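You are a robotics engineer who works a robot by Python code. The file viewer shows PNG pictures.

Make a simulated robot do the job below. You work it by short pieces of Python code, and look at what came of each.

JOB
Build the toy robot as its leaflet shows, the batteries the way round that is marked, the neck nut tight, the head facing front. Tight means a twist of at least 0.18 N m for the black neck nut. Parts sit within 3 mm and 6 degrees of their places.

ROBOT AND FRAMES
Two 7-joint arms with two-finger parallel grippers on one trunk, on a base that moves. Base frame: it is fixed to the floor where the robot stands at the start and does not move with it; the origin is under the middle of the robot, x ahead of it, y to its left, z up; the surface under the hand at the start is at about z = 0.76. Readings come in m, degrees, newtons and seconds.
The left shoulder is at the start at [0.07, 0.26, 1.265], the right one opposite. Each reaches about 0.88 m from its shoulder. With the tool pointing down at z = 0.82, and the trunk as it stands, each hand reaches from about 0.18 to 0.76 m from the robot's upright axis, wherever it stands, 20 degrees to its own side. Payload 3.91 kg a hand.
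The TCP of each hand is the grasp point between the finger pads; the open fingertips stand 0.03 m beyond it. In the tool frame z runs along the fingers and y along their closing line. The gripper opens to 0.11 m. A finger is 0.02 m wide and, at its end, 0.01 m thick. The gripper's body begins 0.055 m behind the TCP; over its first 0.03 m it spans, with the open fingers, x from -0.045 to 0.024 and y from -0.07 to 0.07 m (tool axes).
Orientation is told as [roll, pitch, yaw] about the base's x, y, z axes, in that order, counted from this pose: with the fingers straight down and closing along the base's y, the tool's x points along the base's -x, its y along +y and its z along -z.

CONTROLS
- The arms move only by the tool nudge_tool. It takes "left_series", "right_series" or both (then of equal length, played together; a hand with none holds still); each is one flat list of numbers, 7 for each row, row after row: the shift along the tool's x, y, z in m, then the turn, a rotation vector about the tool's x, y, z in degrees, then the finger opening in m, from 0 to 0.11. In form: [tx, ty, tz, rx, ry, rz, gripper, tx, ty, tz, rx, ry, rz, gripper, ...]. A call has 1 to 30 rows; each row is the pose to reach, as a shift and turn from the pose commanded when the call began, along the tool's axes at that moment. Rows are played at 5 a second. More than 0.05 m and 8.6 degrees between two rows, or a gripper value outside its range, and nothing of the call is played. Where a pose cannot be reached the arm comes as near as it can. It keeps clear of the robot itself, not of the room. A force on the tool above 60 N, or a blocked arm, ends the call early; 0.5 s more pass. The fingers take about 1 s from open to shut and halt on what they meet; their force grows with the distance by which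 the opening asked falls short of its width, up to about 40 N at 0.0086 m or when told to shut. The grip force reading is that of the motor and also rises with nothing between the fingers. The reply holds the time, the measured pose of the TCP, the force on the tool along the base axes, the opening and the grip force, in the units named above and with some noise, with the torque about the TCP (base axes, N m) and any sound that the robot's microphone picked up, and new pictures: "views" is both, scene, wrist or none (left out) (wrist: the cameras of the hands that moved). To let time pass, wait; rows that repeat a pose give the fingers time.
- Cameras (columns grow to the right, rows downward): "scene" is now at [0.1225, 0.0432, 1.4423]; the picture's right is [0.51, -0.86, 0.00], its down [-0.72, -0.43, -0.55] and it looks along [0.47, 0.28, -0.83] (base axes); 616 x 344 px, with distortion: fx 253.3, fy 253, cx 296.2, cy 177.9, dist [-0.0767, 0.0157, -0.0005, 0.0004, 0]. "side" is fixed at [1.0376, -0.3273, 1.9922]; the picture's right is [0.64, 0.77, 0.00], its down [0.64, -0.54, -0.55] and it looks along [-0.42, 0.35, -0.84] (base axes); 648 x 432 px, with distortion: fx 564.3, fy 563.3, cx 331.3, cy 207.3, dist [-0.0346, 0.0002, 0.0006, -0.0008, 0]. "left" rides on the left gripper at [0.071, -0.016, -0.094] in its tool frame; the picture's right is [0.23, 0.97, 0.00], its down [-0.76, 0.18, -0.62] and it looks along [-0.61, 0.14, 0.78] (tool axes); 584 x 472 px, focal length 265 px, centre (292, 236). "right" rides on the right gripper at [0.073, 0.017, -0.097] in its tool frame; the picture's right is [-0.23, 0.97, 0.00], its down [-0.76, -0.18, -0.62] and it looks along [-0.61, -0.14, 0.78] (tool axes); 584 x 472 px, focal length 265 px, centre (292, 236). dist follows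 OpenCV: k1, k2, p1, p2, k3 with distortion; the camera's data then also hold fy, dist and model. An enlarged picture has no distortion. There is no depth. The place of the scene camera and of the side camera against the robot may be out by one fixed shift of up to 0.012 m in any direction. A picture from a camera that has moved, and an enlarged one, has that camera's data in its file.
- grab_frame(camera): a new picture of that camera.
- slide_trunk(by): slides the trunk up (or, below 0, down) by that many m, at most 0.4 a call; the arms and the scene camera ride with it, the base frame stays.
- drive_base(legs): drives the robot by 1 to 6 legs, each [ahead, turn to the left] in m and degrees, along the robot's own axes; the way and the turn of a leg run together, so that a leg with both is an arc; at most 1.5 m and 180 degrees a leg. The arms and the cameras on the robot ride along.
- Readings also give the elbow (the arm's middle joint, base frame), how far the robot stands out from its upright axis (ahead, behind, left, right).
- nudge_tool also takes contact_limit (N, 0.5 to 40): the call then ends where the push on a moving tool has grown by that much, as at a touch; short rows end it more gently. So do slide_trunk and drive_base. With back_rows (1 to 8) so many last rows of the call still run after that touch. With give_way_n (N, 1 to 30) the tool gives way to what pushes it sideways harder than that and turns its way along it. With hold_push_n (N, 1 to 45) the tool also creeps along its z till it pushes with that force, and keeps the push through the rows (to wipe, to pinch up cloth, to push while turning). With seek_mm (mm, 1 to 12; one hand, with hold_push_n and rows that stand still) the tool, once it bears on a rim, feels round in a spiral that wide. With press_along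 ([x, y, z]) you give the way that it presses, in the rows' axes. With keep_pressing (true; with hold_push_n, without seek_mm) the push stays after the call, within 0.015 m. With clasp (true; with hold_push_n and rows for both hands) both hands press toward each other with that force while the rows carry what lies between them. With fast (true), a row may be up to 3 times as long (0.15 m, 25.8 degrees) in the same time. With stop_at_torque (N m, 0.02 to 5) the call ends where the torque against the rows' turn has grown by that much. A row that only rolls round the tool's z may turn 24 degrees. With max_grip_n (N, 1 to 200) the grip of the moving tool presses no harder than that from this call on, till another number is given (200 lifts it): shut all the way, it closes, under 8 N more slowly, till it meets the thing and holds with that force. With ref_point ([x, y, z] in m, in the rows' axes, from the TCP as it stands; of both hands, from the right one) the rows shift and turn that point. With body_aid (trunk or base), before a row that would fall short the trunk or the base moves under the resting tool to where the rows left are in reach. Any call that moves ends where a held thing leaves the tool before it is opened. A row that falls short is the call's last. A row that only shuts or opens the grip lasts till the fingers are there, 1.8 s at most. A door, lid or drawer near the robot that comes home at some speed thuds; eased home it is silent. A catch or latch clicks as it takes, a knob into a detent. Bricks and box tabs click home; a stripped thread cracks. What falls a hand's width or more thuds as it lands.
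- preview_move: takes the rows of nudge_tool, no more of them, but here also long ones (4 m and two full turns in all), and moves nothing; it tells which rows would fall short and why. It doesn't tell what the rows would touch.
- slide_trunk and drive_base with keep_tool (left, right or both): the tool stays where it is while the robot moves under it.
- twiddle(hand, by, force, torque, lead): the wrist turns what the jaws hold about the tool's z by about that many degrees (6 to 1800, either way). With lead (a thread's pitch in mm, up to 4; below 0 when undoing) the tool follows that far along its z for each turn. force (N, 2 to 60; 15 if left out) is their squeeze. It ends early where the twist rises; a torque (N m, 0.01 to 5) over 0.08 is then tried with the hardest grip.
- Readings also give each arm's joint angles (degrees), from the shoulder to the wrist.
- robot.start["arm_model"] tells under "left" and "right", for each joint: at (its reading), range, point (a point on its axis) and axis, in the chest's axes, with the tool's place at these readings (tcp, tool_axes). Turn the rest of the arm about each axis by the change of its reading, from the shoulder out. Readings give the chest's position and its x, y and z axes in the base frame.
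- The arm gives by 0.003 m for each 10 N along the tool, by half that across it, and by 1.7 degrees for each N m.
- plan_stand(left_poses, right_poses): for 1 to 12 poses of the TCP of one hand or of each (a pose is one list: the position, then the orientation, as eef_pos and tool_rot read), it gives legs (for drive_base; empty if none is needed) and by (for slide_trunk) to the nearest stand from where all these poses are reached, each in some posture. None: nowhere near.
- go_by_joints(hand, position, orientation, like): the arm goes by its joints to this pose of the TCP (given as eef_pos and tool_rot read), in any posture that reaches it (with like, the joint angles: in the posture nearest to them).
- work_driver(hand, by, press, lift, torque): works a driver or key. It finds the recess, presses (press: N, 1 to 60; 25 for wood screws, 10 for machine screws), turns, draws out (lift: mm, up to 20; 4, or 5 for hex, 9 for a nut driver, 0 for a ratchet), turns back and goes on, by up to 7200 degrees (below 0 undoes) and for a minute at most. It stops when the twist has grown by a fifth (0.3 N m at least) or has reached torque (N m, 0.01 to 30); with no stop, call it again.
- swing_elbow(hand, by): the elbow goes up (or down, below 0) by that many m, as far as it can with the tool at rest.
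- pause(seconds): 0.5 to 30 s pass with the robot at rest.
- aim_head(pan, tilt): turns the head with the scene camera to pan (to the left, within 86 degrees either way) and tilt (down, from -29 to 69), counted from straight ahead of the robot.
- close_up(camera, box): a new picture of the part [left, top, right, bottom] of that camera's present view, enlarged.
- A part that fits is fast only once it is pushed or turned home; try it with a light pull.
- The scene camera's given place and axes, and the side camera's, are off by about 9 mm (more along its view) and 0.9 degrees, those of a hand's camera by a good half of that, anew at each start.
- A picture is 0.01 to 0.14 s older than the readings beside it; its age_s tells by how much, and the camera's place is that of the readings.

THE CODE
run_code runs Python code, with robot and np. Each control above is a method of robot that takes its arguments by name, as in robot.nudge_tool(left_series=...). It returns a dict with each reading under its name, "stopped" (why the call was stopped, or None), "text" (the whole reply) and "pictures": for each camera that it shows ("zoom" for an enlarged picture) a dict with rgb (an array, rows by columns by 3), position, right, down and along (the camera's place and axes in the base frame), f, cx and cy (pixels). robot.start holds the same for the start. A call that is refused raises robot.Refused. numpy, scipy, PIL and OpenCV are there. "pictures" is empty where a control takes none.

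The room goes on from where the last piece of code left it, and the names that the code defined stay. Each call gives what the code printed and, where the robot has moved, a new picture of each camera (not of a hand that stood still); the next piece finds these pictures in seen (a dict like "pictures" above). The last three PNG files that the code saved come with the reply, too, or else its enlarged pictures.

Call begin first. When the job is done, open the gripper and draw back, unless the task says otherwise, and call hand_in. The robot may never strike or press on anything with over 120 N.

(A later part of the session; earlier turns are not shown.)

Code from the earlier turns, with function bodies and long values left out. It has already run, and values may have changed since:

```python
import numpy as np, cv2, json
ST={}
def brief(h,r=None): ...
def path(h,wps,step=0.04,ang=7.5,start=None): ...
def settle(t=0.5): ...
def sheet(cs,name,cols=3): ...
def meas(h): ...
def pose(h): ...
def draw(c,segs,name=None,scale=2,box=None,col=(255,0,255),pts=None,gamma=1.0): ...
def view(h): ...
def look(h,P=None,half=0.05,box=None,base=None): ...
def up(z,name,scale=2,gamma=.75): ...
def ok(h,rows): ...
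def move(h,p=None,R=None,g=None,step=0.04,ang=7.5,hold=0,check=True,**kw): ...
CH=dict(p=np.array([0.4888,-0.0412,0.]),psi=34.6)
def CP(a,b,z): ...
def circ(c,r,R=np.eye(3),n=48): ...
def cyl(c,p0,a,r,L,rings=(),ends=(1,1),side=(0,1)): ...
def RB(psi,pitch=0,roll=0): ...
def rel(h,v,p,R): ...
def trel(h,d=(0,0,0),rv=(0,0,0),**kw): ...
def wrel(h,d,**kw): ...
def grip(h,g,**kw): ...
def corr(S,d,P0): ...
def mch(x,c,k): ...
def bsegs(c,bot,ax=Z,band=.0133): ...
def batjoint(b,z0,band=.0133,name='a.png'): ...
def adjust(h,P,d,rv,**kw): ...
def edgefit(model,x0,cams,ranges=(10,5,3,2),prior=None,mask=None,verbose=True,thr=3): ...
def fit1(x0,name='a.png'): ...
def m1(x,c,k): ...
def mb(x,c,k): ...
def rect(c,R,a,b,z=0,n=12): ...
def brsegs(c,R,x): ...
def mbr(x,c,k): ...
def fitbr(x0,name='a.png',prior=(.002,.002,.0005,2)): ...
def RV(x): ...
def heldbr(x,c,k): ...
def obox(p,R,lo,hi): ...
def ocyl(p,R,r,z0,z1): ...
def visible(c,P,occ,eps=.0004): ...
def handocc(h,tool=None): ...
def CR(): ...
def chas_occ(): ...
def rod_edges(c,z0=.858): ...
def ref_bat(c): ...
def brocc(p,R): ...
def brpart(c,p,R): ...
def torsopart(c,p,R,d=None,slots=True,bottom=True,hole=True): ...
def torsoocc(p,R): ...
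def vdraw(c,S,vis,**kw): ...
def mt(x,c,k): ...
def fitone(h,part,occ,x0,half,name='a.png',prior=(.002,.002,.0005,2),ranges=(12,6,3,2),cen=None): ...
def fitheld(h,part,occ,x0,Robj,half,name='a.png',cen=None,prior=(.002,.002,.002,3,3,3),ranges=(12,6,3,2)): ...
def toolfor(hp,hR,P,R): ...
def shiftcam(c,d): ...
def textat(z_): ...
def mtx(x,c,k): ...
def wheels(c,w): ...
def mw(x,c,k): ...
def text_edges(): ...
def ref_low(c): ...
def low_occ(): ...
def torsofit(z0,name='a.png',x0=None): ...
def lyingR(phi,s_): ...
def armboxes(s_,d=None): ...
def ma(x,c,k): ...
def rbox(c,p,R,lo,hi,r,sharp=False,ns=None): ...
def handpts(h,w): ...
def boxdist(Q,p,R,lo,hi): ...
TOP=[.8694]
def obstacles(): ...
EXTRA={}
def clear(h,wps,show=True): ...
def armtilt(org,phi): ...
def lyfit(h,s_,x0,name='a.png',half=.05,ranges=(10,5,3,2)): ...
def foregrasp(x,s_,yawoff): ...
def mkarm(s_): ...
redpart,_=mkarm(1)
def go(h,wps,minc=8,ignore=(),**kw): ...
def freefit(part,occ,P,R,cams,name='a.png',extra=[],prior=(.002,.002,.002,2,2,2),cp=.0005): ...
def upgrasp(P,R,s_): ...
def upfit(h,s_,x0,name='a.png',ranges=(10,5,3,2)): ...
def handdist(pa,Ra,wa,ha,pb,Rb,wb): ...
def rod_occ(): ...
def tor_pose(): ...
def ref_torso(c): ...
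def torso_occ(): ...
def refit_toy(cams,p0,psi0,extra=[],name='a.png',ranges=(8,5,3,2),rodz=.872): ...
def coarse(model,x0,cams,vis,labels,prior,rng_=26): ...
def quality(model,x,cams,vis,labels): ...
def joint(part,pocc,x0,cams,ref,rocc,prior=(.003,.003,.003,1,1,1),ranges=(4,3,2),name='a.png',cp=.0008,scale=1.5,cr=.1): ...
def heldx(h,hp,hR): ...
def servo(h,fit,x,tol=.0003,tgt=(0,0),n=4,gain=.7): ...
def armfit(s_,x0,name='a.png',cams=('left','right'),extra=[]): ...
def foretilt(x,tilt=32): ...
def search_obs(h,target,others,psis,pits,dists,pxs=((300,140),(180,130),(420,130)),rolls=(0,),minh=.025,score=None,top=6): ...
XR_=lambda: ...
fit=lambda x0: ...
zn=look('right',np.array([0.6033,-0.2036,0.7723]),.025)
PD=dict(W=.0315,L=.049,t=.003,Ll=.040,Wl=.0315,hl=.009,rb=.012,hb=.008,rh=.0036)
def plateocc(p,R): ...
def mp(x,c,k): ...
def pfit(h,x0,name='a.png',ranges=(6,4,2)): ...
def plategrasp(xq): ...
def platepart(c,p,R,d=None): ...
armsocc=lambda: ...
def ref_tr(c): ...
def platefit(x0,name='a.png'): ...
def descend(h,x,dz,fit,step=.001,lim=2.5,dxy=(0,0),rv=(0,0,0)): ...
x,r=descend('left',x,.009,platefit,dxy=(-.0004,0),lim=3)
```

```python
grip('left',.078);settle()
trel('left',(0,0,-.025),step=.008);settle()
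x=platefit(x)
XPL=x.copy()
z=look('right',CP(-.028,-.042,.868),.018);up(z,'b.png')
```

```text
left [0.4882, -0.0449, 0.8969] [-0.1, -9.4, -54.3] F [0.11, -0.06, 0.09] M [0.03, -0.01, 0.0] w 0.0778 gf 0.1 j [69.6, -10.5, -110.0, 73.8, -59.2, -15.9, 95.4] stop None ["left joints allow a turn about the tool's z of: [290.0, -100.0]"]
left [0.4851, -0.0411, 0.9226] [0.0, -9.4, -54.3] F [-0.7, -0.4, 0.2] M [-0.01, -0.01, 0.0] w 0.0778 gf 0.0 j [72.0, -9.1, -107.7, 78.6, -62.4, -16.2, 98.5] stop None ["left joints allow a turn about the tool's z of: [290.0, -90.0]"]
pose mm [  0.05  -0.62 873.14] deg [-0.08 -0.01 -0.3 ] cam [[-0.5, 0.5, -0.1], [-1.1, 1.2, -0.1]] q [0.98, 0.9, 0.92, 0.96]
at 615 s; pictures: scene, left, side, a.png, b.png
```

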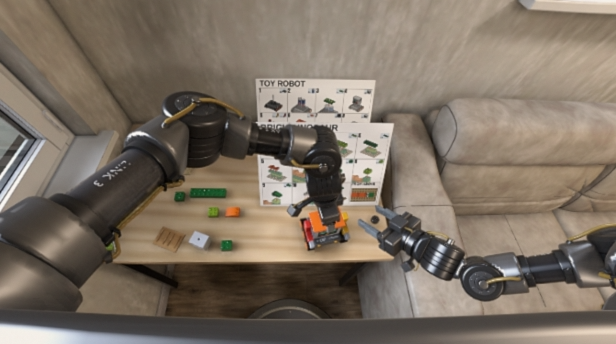

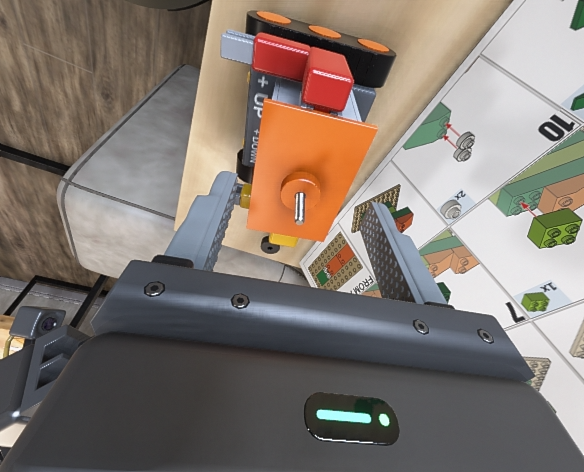

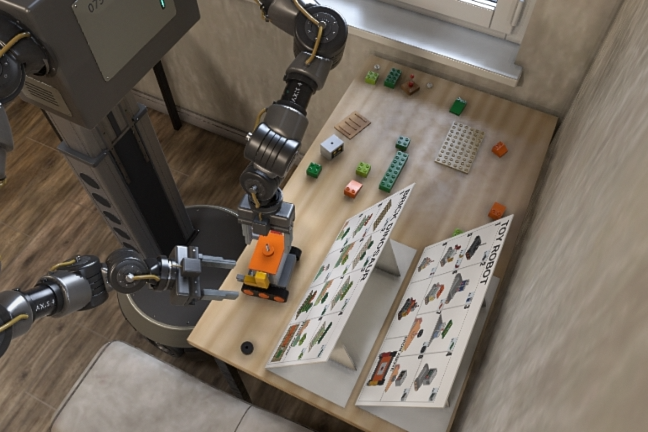

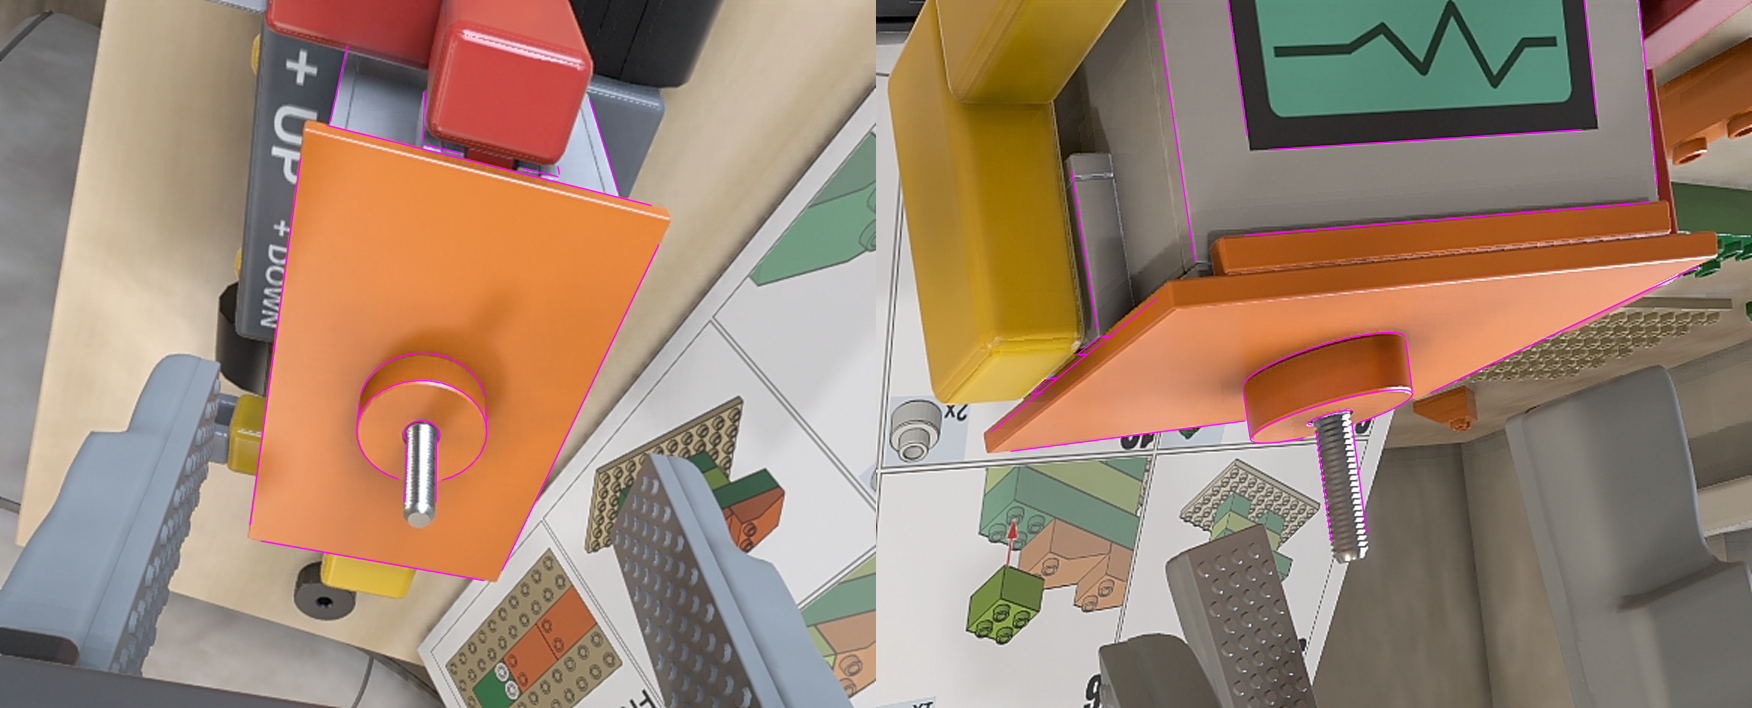

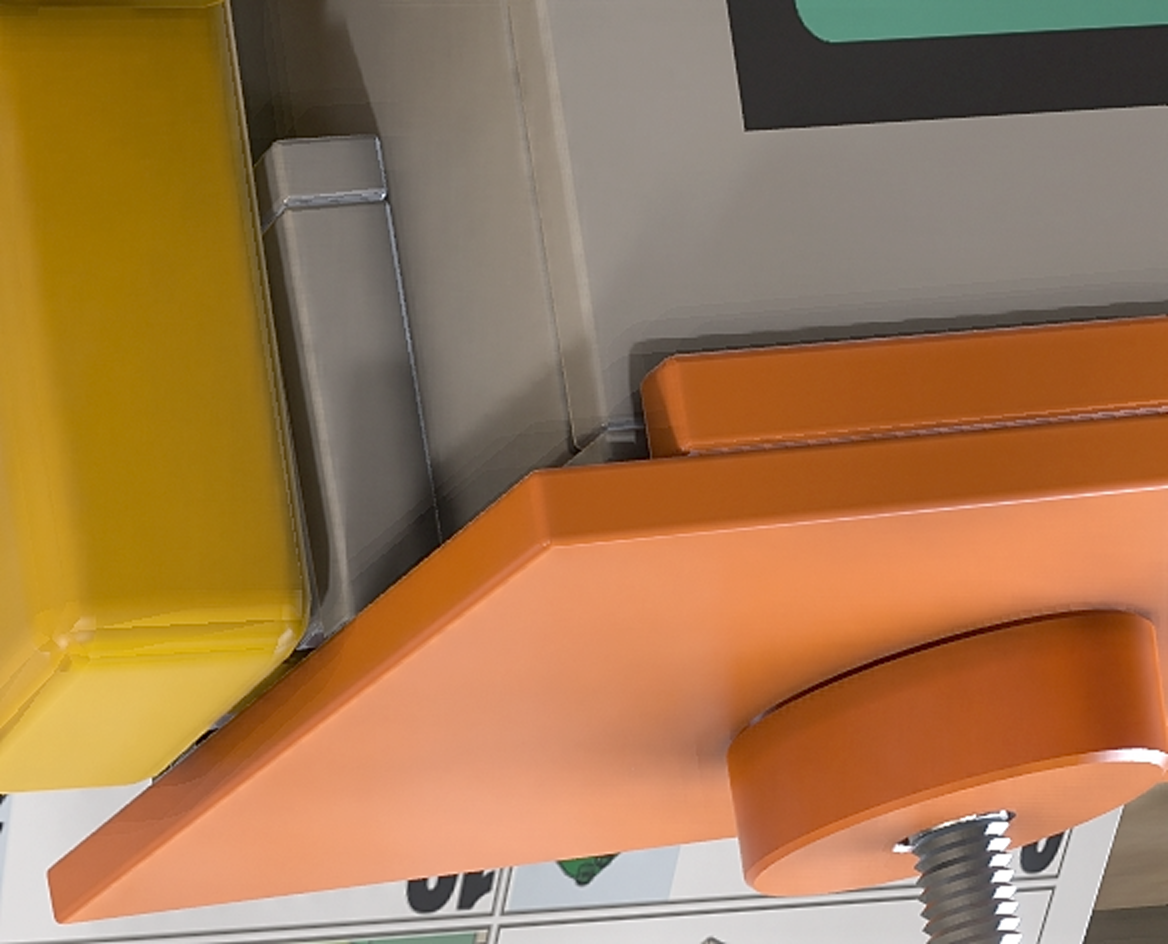

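```python
PD['t']=.0039;TOP[0]=.8735
EXTRA['plate']=(CP(0,0,0),CR(),(-.032,-.0495,.864),(.032,.0495,.8735));EXTRA['boss']=(CP(0,0,0),CR(),(-.013,-.013,.87),(.013,.013,.8825))
p,R=pose('left');yawL=CH['psi']-90
go('left',[(p+[0,0,.03],R,None),(CP(0,.10,.96),RB(yawL,-30),.08),(CP(0,.13,.93),RB(yawL,-50),.08)]);settle()
NUT=np.array([0.6033,-0.2036,0.7723])
p,R=pose('right')
go('right',[(p-.03*R[:,2],R,None),(NUT+[0,0,.16],RB(95,-15),.045),(NUT+[0,0,.055],RB(100,0),.045)]);settle()
zN=look('right',NUT,.022);up(zN,'a.png')
```

```text
clear mm {'plate': 28, 'torso': 29}
left [0.4156, 0.0541, 0.9295] [0.0, -49.8, -54.0] F [-0.4, 0.0, -0.1] M [0.0, -0.01, 0.0] w 0.0794 gf 0.0 j [53.3, 33.5, -103.4, 108.7, -11.7, -19.9, 54.8] stop None ["left joints allow a turn about the tool's z of: [240.0, -130.0]"]
clear mm {}
right [0.6038, -0.2041, 0.8276] [0.1, -0.2, 100.1] F [0.8, 0.4, 0.0] M [-0.01, 0.03, -0.01] w 0.0449 gf 0.0 j [71.5, 31.2, -123.4, 83.8, -45.6, -11.2, 65.6] stop None ["right joints allow a turn about the tool's z of: [120.0, -250.0]"]
at 621 s; pictures: scene, right, left, side, a.png
```

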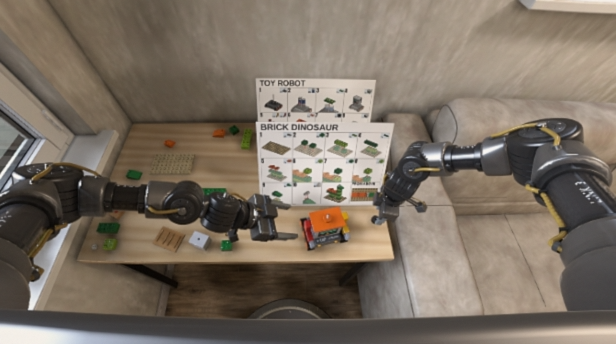

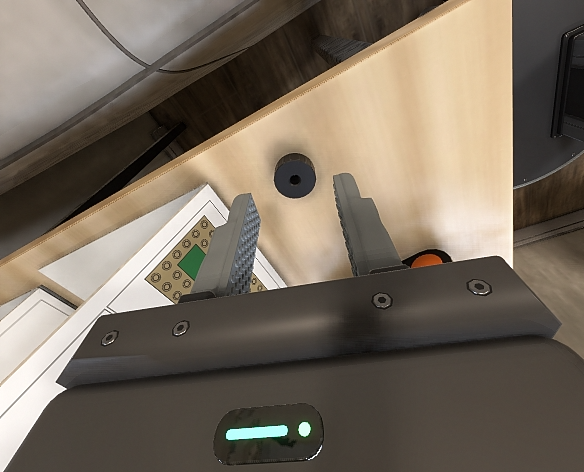

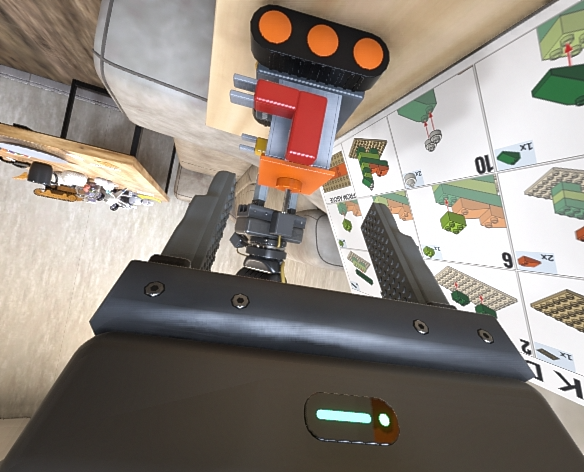

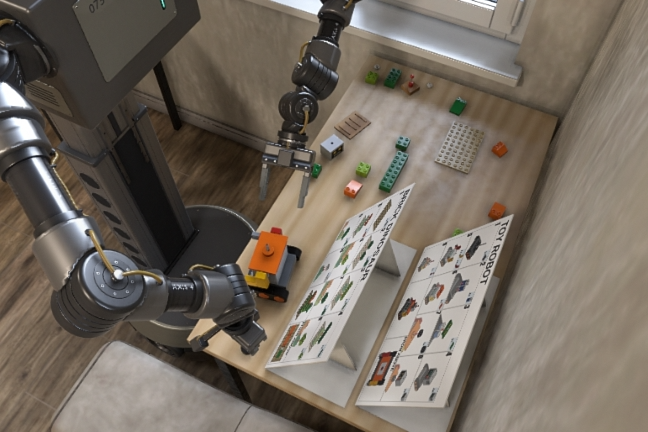

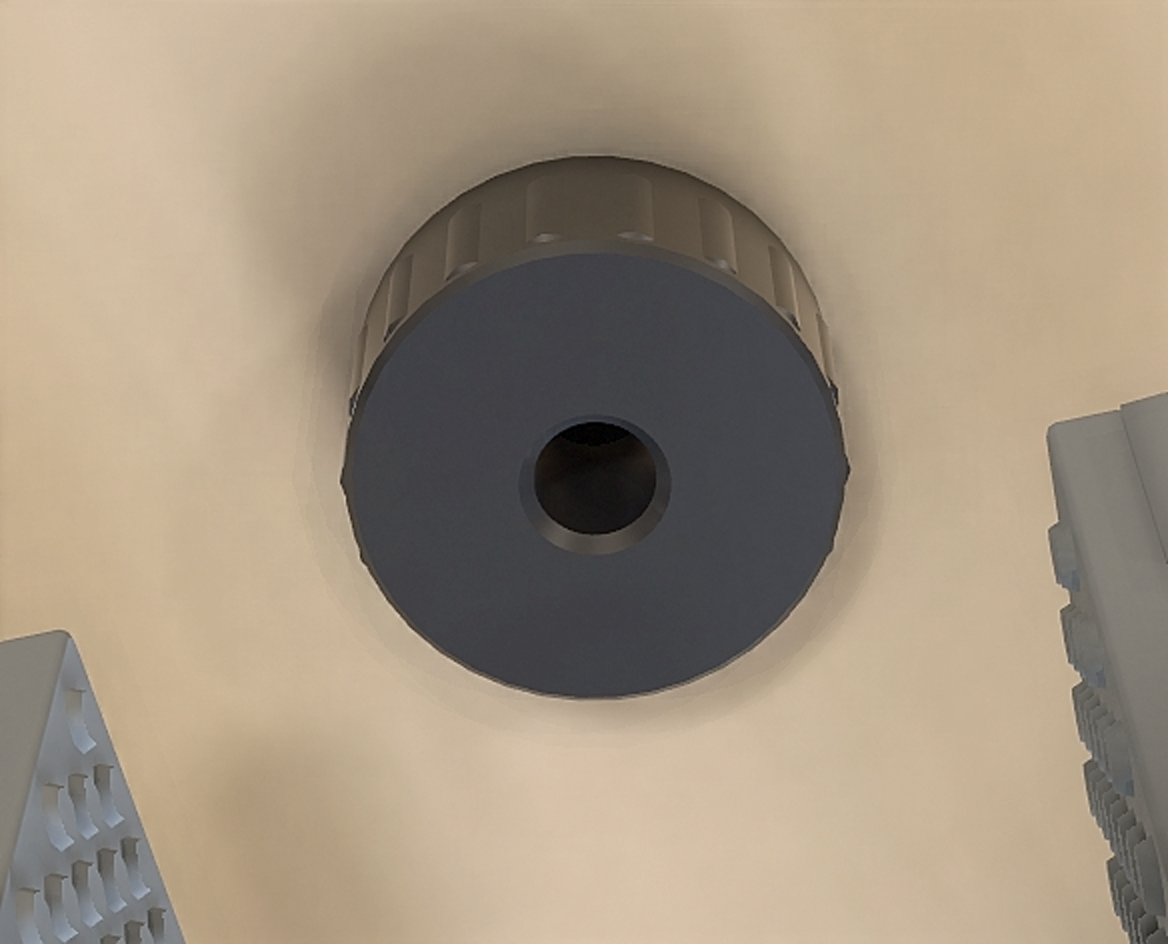

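```python
ND=dict(r=.013,h=.012,ch=.0005,ri=.0031,ci=.0008)
def nutpart(c,p,R,d=None):
    d=d or ND;a=R[:,2];cam=R.T@(c['position']-p)
    S=cyl(c,p-a*(d['h']-d['ch']),a,d['r'],d['h']-2*d['ch'],ends=(1,0),side=(.1,.9))
    w=cam[:2]/np.linalg.norm(cam[:2]);t0=np.arctan2(w[1],w[0]);t=t0+np.linspace(np.pi*.55,np.pi*1.45,24)
    rr=d['r']-d['ch']*.6;S.append(p+np.c_[rr*np.cos(t),rr*np.sin(t),0*t-d['ch']*.4]@R.T)
    t=t0+np.linspace(-np.pi*.4,np.pi*.4,20);rr=d['r']-d['ch'];S.append(p+np.c_[rr*np.cos(t),rr*np.sin(t),0*t]@R.T)
    S.append(circ(p-a*d['ci'],d['ri'],R,24)[:-1])
    return S
def nutocc(p,R): return [ocyl(p,R,ND['r']-.0006,-ND['h'],-ND['ci']-.0001)]
cams=[zn,zN];NK=['r','h','ri']
def mn(x,c,k):
    d=dict(ND);d.update(zip(NK,x[3:6]));return corr(nutpart(c,x[:3],np.eye(3),d),x[6+3*k:9+3*k],0)
x0=np.r_[NUT,[ND[k] for k in NK],np.zeros(6)]
xn=edgefit(mn,x0,cams,ranges=(14,8,4,2),prior=[.003,.003,.0007]+[.001]*3+[.0006]*6)
sheet([draw(c,mn(xn,c,k),scale=1.5,gamma=.75) for k,c in enumerate(cams)],'a.png',2)
```

```text
fit [ 0.6032 -0.2029  0.7726  0.0139  0.0128  0.0034  0.0006 -0.0001  0.0008
 -0.0006  0.0002 -0.0006] med px 0.25 n 249
at 621 s; pictures: a.png
```

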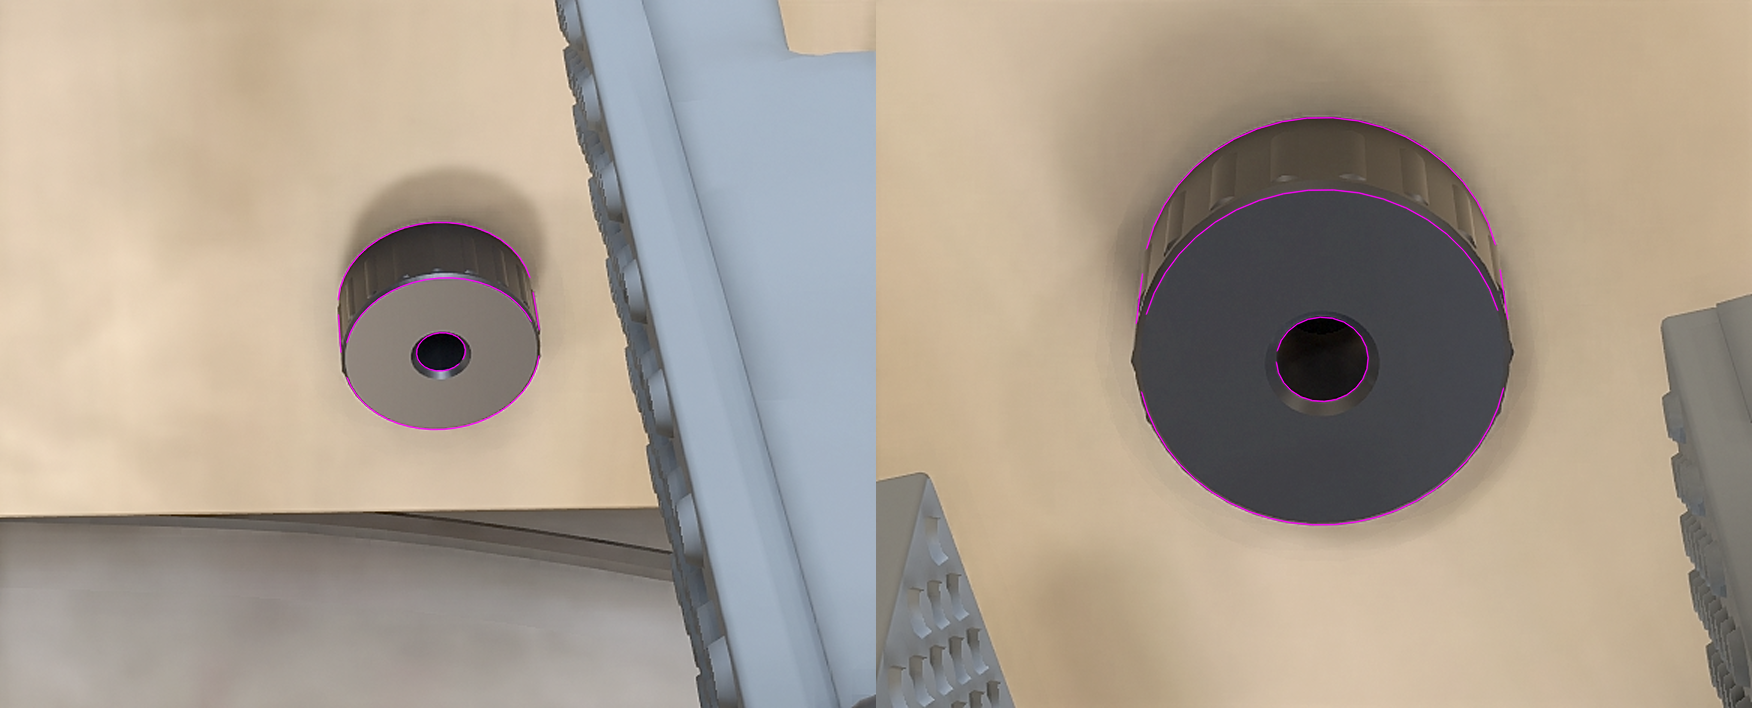

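```python
ND.update(r=.01395,h=.0129,ri=.0034)
def nfit(h,P,name='a.png',ranges=(14,8,4,2)):
    v=view(h);z=look(h,P-[0,0,.004],.022,base=v);m=lambda x,c,k: nutpart(c,x,np.eye(3))
    vis=visible(z,np.concatenate(m(P,z,0)),handocc(h,v['tool']),eps=.0002)
    x=coarse(m,np.array(P),[z],[vis],[np.zeros(len(vis))],[.002,.002,.0007],rng_=30)
    x=edgefit(m,x,[z],ranges=(6,4,2),prior=[.002,.002,.001],mask=lambda k,q,P:vis);vdraw(z,m(x,z,0),vis,name=name,scale=1.5,gamma=.8)
    pt,Rt=v['tool'];print(' in tool',np.round(Rt.T@(x-pt)*1000,2));return x,v
NUT,v=nfit('right',xn[:3]+xn[9:12])
Rg=RB(100,0)
p1,R1=rel('right',v,NUT+[0,0,.0195+.008],Rg);move('right',p1,R1,.042,step=.008);settle()
NUT,v=nfit('right',NUT)
p1,R1=rel('right',v,NUT+[0,0,.0195],Rg);r=move('right',p1,R1,.042,step=.003,contact_limit=3,free=False);settle()
NUT,v=nfit('right',NUT)
```

```text
fit [ 0.6027 -0.2023  0.7711] med px 0.26 n 126
 in tool [-1.66 -0.07 56.71]
right [0.603, -0.2027, 0.7984] [0.1, 0.3, 100.1] F [0.8, 0.0, -0.2] M [0.02, 0.03, 0.0] w 0.0418 gf 0.1 j [67.8, 28.7, -123.4, 77.8, -43.5, -10.7, 63.5] stop None ["right joints allow a turn about the tool's z of: [330.0, -240.0]"]
fit [ 0.6029 -0.2029  0.772 ] med px 0.32 n 125
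 in tool [ 0.95 -0.13 26.11]
right [0.6031, -0.2041, 0.794] [0.2, -0.4, 99.9] F [-0.7, -0.5, -0.8] M [-0.03, -0.01, 0.0] w 0.0418 gf 0.0 j [67.0, 28.6, -123.3, 76.6, -42.5, -10.1, 62.5] stop None ["right joints allow a turn about the tool's z of: [330.0, -240.0]"]
fit [ 0.6027 -0.203   0.7717] med px 0.49 n 125
 in tool [ 0.23  0.34 20.63]
at 624 s; pictures: scene, right, side, a.png
```

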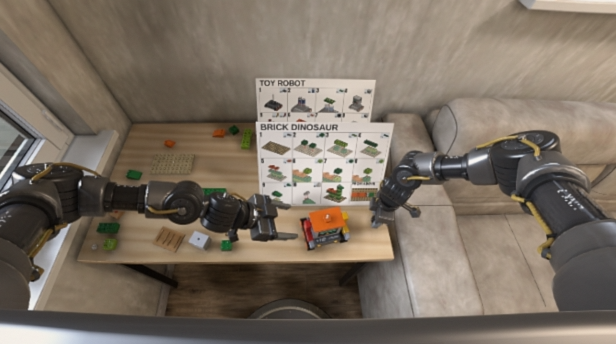

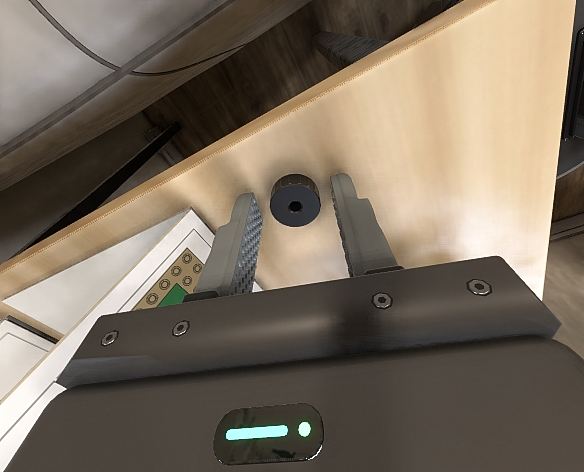

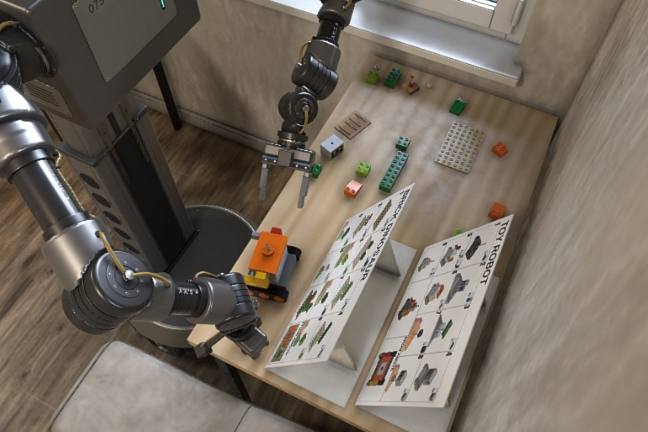

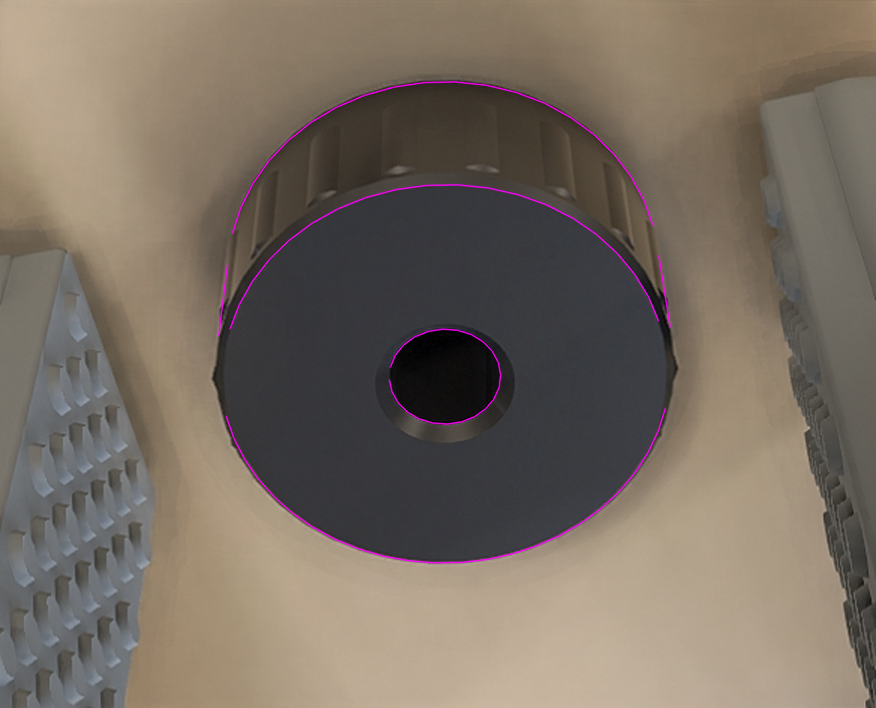

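```python
grip('right',0,max_grip_n=25);settle()
wrel('right',(0,0,.03),step=.01);settle()
pt,Rt=meas('right');P_,v=nfit('right',pt+Rt@np.array([0,0,.0203]))
hn=v['tool'][1].T@(P_-v['tool'][0])
p,R=pose('right')
wps=[(np.r_[p[:2],.98],R,None),(CP(0,0,.98),RB(150,0),None),(CP(0,0,.955),RB(215,0),None)]
clear('right',wps);print(ok('right',path('right',wps)))
```

```text
right [0.6028, -0.2046, 0.7937] [-0.3, -0.3, 100.0] F [0.06, 0.18, 0.21] M [-0.03, -0.02, -0.01] w 0.0266 gf 22.3 j [66.9, 28.9, -123.3, 77.1, -42.2, -10.9, 62.5] stop None ["right joints allow a turn about the tool's z of: [330.0, -240.0]"]
right [0.6038, -0.2031, 0.8223] [0.1, -0.2, 100.0] F [-0.5, 1.0, -0.1] M [-0.02, 0.03, 0.0] w 0.0266 gf 21.8 j [70.6, 30.6, -123.5, 82.5, -44.9, -11.3, 65.3] stop None ["right joints allow a turn about the tool's z of: [120.0, -250.0]"]
fit [ 0.6032 -0.2029  0.8015] med px 0.27 n 75
 in tool [-0.13 -0.07 20.14]
clear mm {'rod': 22}
True
at 628 s; pictures: scene, right, side, a.png
```

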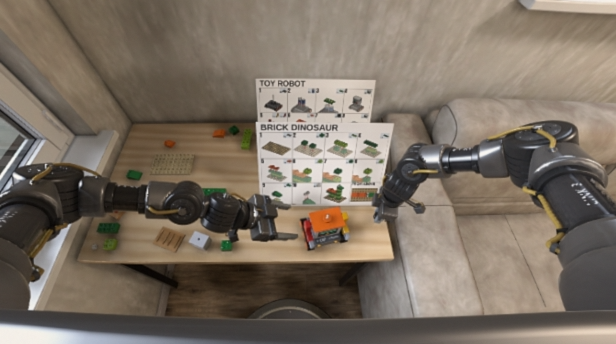

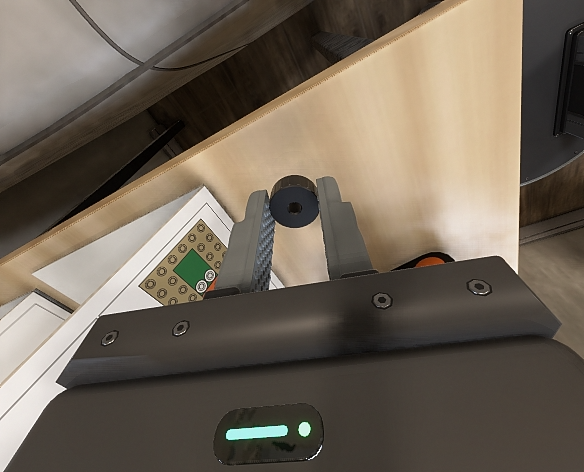

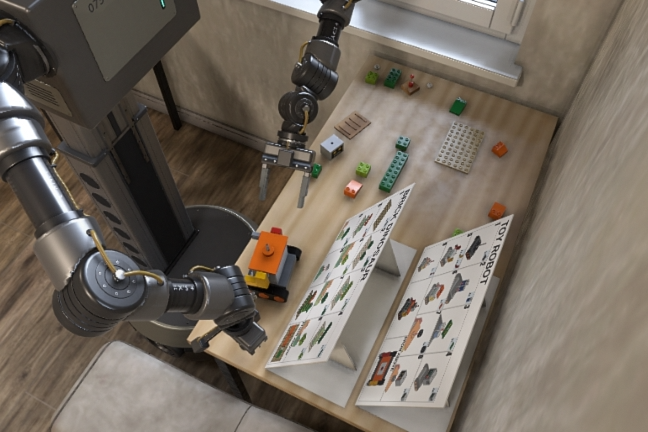

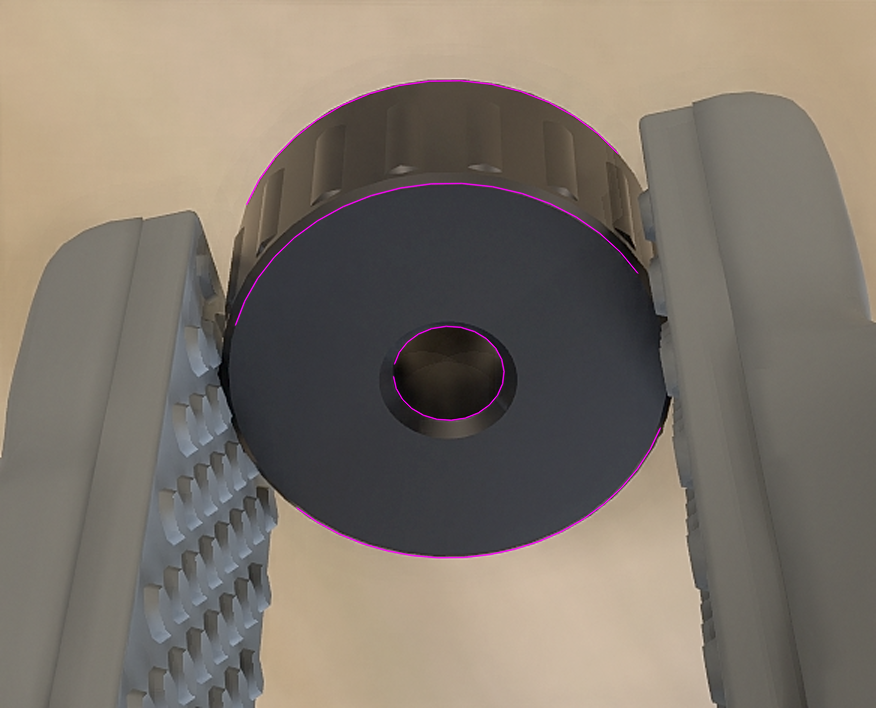

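```python
go('right',wps);settle()
RH=RB(yawL,-65);pH=CP(0,.029,.869)-.03*RH[:,2]
wl=[(pH-.05*RH[:,2],RH,.08),(pH-.012*RH[:,2],RH,.08)]
clear('left',wl+[(pH,RH,.08)]);print(ok('left',path('left',wl+[(pH,RH,.08)])))
for yw in range(20,340,40):
    print(yw,[round(handdist(CP(0,0,z_),RB(yw,0),.04,'right',pH,RH,.063),3) for z_ in(.94,.915)],[round(handdist(pH,RH,.063,'left',CP(0,0,z_),RB(yw,0),.04),3) for z_ in(.94,.915)])
```

```text
clear mm {'rod': 22}
right [0.4909, -0.0492, 0.9556] [0.0, -0.1, -145.4] F [0.5, -0.5, 0.5] M [0.03, 0.02, -0.02] w 0.0266 gf 22.1 j [87.1, 9.3, -124.2, 104.8, -56.9, -11.1, -8.7] stop None ["right joints allow a turn about the tool's z of: [180.0, -170.0]"]
clear mm {'redarm': -3, 'plate': 8, 'torso': 12, 'boss': 29}
True
20 [np.float64(0.031), np.float64(0.014)] [np.float64(0.026), np.float64(0.011)]
60 [np.float64(0.03), np.float64(0.012)] [np.float64(0.027), np.float64(0.007)]
100 [np.float64(0.03), np.float64(0.011)] [np.float64(0.028), np.float64(0.007)]
140 [np.float64(0.032), np.float64(0.011)] [np.float64(0.031), np.float64(0.009)]
180 [np.float64(0.031), np.float64(0.01)] [np.float64(0.027), np.float64(0.007)]
220 [np.float64(0.033), np.float64(0.02)] [np.float64(0.029), np.float64(0.018)]
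260 [np.float64(0.031), np.float64(0.012)] [np.float64(0.025), np.float64(0.007)]
300 [np.float64(0.033), np.float64(0.013)] [np.float64(0.03), np.float64(0.007)]
at 633 s; pictures: scene, right, side
```

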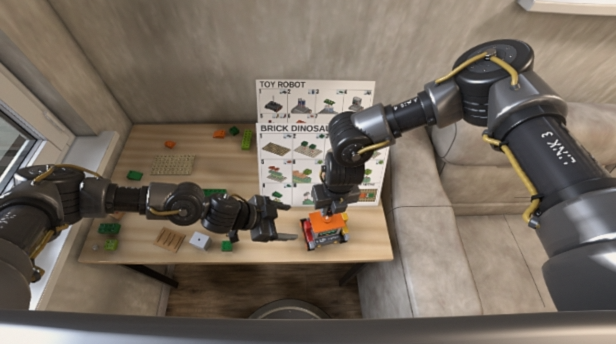

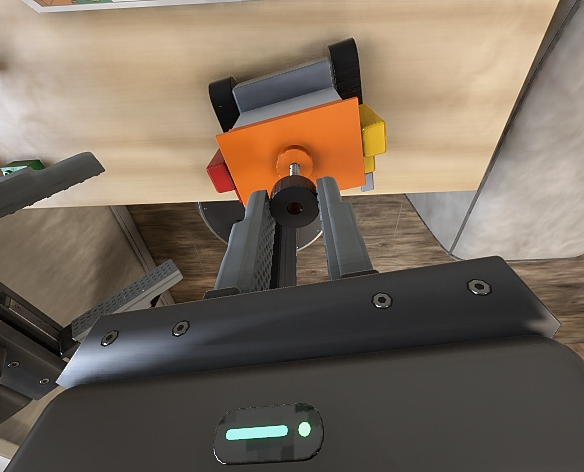

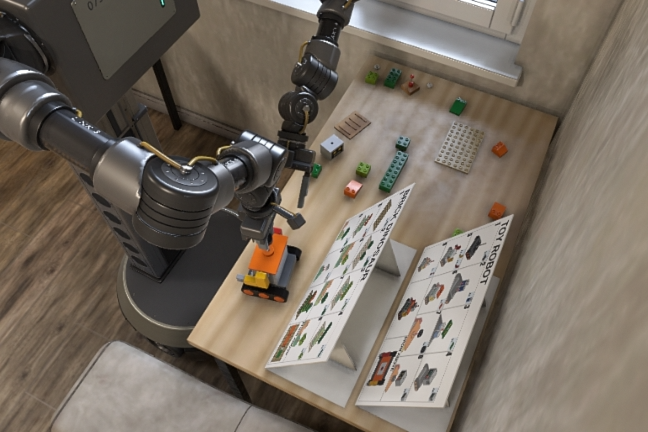

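```python
for nm,s_ in(('redarm',1),('yelarm',-1)):
    B=sorted((s_*.049,s_*.0675));EXTRA[nm]=(CP(0,0,0),CR(),(-.0125,B[0],.818),(.0125,B[1],.871));EXTRA[nm+'f']=(CP(0,0,0),CR(),(-.063,B[0],.818),(0,B[1],.838))
pH=CP(0,.032,.8685)-.03*RH[:,2]
wl=[(pH-.05*RH[:,2],RH,.08),(pH-.015*RH[:,2],RH,.08)]
go('left',wl,minc=6);settle()
def toyref(c): return ref_torso(c)+platepart(c,CP(*XPL[:3]),CR()@RV(XPL[3:6]))+redpart(c,CP(-.0004,.04215,.8685),CR())+rod_edges(c,.883)
def toyocc(): return torso_occ()+armsocc()+plateocc(CP(*XPL[:3]),CR()@RV(XPL[3:6]))
def camshift(h,P,half,ref=None,occ=None,name='a.png',extra=[]):
    ref=ref or toyref;v=view(h);z=look(h,P,half,base=v);m=lambda x,c,k: corr(ref(c),x,CP(0,0,.87))
    vis=visible(z,np.concatenate(ref(z)),(occ or toyocc())+extra+handocc('left')+handocc('right'),eps=.0002)
    pr=[.0015]*3+[.3,.3,.6];x=coarse(m,np.zeros(6),[z],[vis],[np.zeros(len(vis))],pr)
    x=edgefit(m,x,[z],ranges=(5,3,2),prior=pr,mask=lambda k,q,P:vis);vdraw(z,m(x,z,0),vis,name=name,scale=1.5,gamma=.8);return x,v
xl,v=camshift('left',CP(0,.04,.865),.05)
```

```text
clear mm {'plate': 8, 'torso': 12, 'redarm': 27, 'redarmf': 28}
left [0.4489, 0.009, 0.8864] [-1.0, -65.0, -52.9] F [0.1, 0.5, 0.3] M [0.04, 0.0, -0.03] w 0.0794 gf 0.1 j [42.6, 25.9, -101.3, 90.8, 3.7, -1.9, 44.3] stop None ["left joints allow a turn about the tool's z of: [240.0, -180.0]"]
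fit [-0.0005  0.0004  0.0002 -0.0582 -0.2784 -0.2673] med px 0.66 n 204
at 635 s; pictures: scene, left, side, a.png
```

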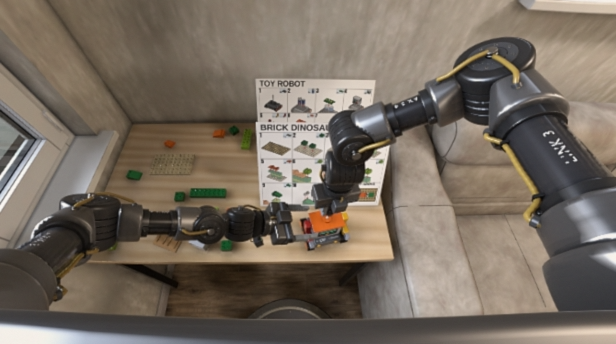

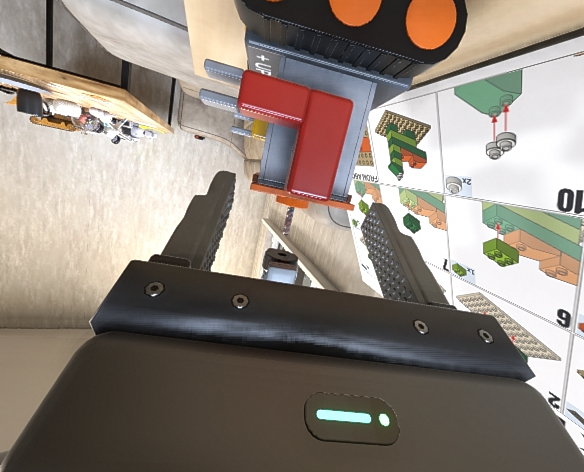

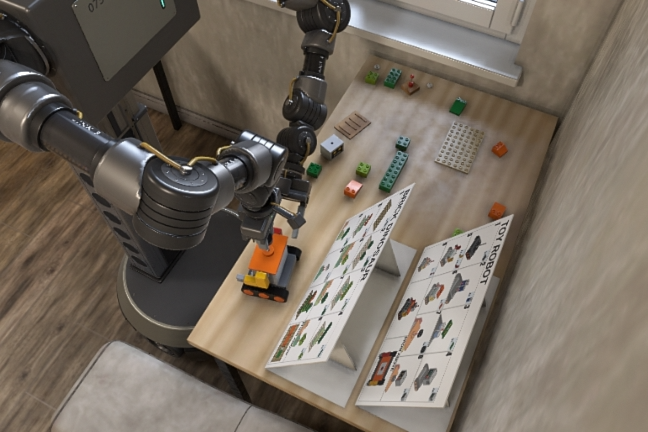

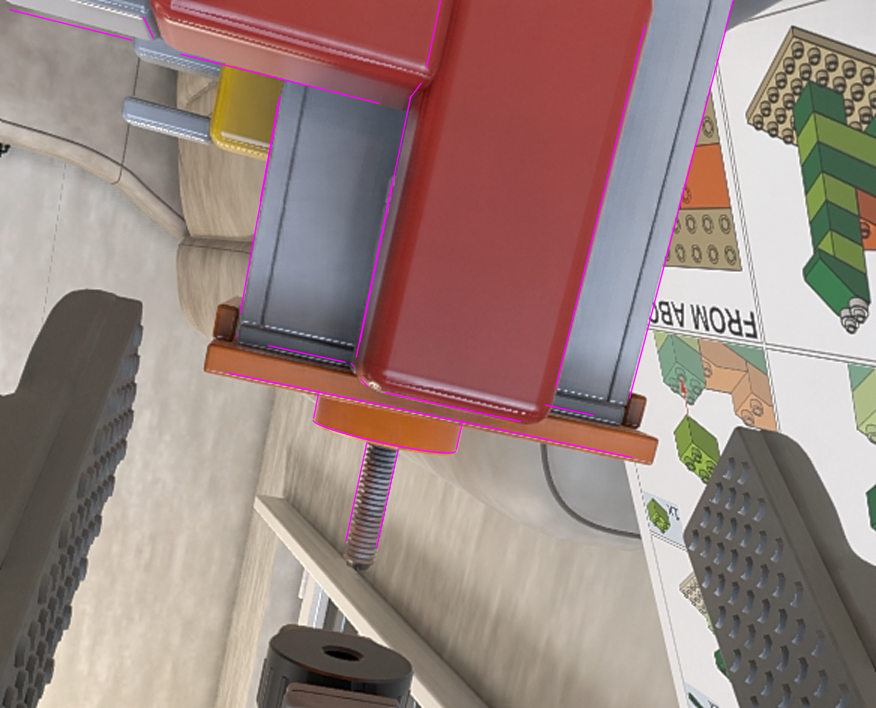

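```python
def corrpose(xl,p,R):
    D=RV(xl[3:6]);P0=CP(0,0,.87);return D@(p-P0)+P0+xl[:3],D@R
xl[3:5]=0
p1,R1=rel('left',v,*corrpose(xl,pH,RH))
r=move('left',p1,R1,.072,step=.005,contact_limit=3);settle()
xl,v=camshift('left',CP(0,.04,.868),.045)
pt,Rt=v['tool'];pc,Rc=corrpose(xl,CP(XPL[0],.04,.869),CR()@RV(XPL[3:6]))
print('plate in tool',Rt.T@(pc-pt),'a axis in tool',Rt.T@Rc[:,0])
```

```text
left [0.4544, 0.0001, 0.8819] [0.2, -65.2, -53.8] F [-0.3, -0.5, 0.1] M [0.02, 0.01, -0.01] w 0.0721 gf 0.0 j [42.1, 24.0, -101.0, 88.8, 3.9, -2.0, 43.8] stop None ["left joints allow a turn about the tool's z of: [240.0, -180.0]"]
fit [ 0.0004 -0.     -0.0005  0.2607  0.1179 -0.4851] med px 0.42 n 173
plate in tool [0.0031 0.0007 0.0243] a axis in tool [-0.0048  0.9999  0.0119]
at 637 s; pictures: scene, left, side, a.png
```

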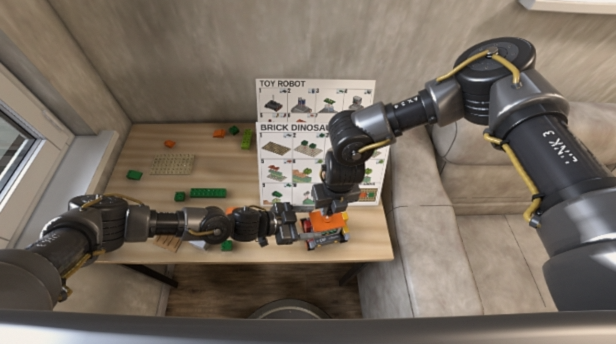

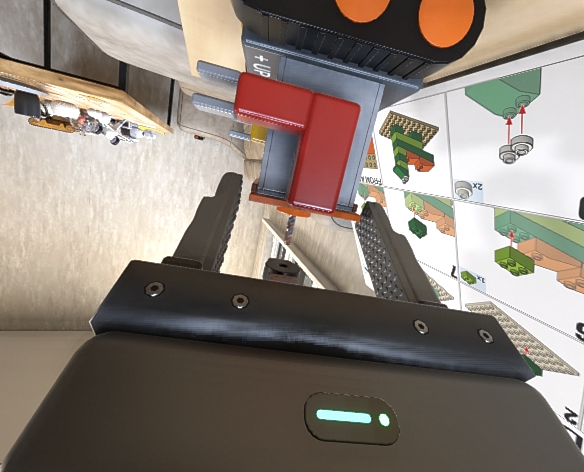

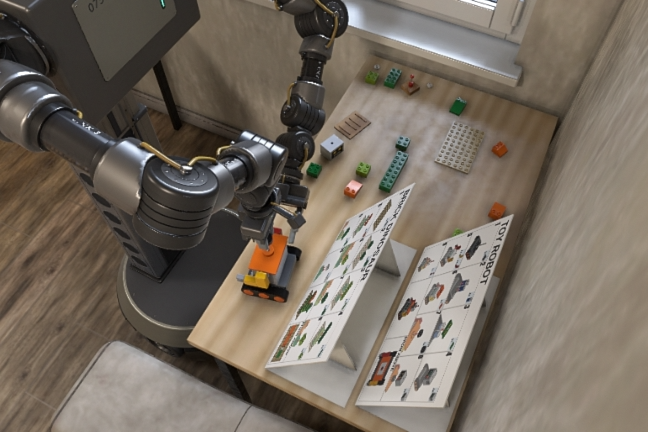

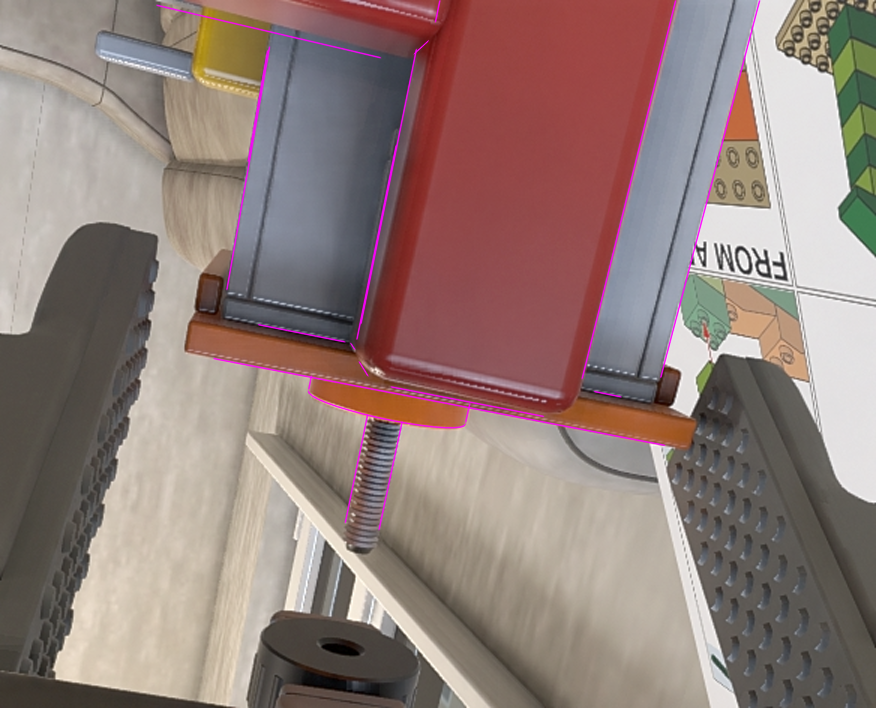

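```python
trel('left',(0,.0006,0),rv=(.6,0,.25),check=False,free=False);settle()
xl,v=camshift('left',CP(0,.04,.868),.045)
pt,Rt=v['tool'];pc,Rc=corrpose(xl,CP(XPL[0],.04,.869),CR()@RV(XPL[3:6]))
print('plate in tool',Rt.T@(pc-pt),'a axis in tool',Rt.T@Rc[:,0])
if abs((Rt.T@(pc-pt))[1])<.0008:
    grip('left',0,max_grip_n=30);settle(1);brief('left')
    xl,v=camshift('left',CP(0,.04,.868),.045)
```

```text
left [0.4543, 0.0002, 0.8817] [0.1, -65.1, -54.5] F [0.0, -0.1, 0.1] M [0.0, -0.01, 0.0] w 0.0721 gf 0.1 j [42.4, 23.9, -101.1, 88.5, 3.4, -1.3, 43.8] stop None ["left joints allow a turn about the tool's z of: [240.0, -180.0]"]
fit [-0.      0.0005 -0.0003 -0.0178 -0.0947 -0.4602] med px 0.62 n 179
plate in tool [0.0035 0.0008 0.0237] a axis in tool [-0.0001  1.      0.0003]
left [0.4546, 0.0004, 0.882] [0.0, -65.0, -54.4] F [-0.82, 0.96, -0.26] M [0.03, 0.0, -0.02] w 0.0629 gf 27.5 j [42.5, 23.9, -101.1, 88.6, 3.2, -1.4, 43.9] stop None ["left joints allow a turn about the tool's z of: [240.0, -180.0]"]
left [0.4546, 0.0004, 0.882] [0.0, -65.0, -54.4] F [-1.63, 2.03, -0.04] M [-0.01, 0.0, -0.04] w 0.0627 gf 27.0 j [42.5, 23.9, -101.1, 88.6, 3.2, -1.5, 43.9] stop None []
fit [ 0.0002 -0.0002  0.0001  0.2849  0.2307 -0.5137] med px 0.46 n 166
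at 641 s; pictures: scene, left, side, a.png
```

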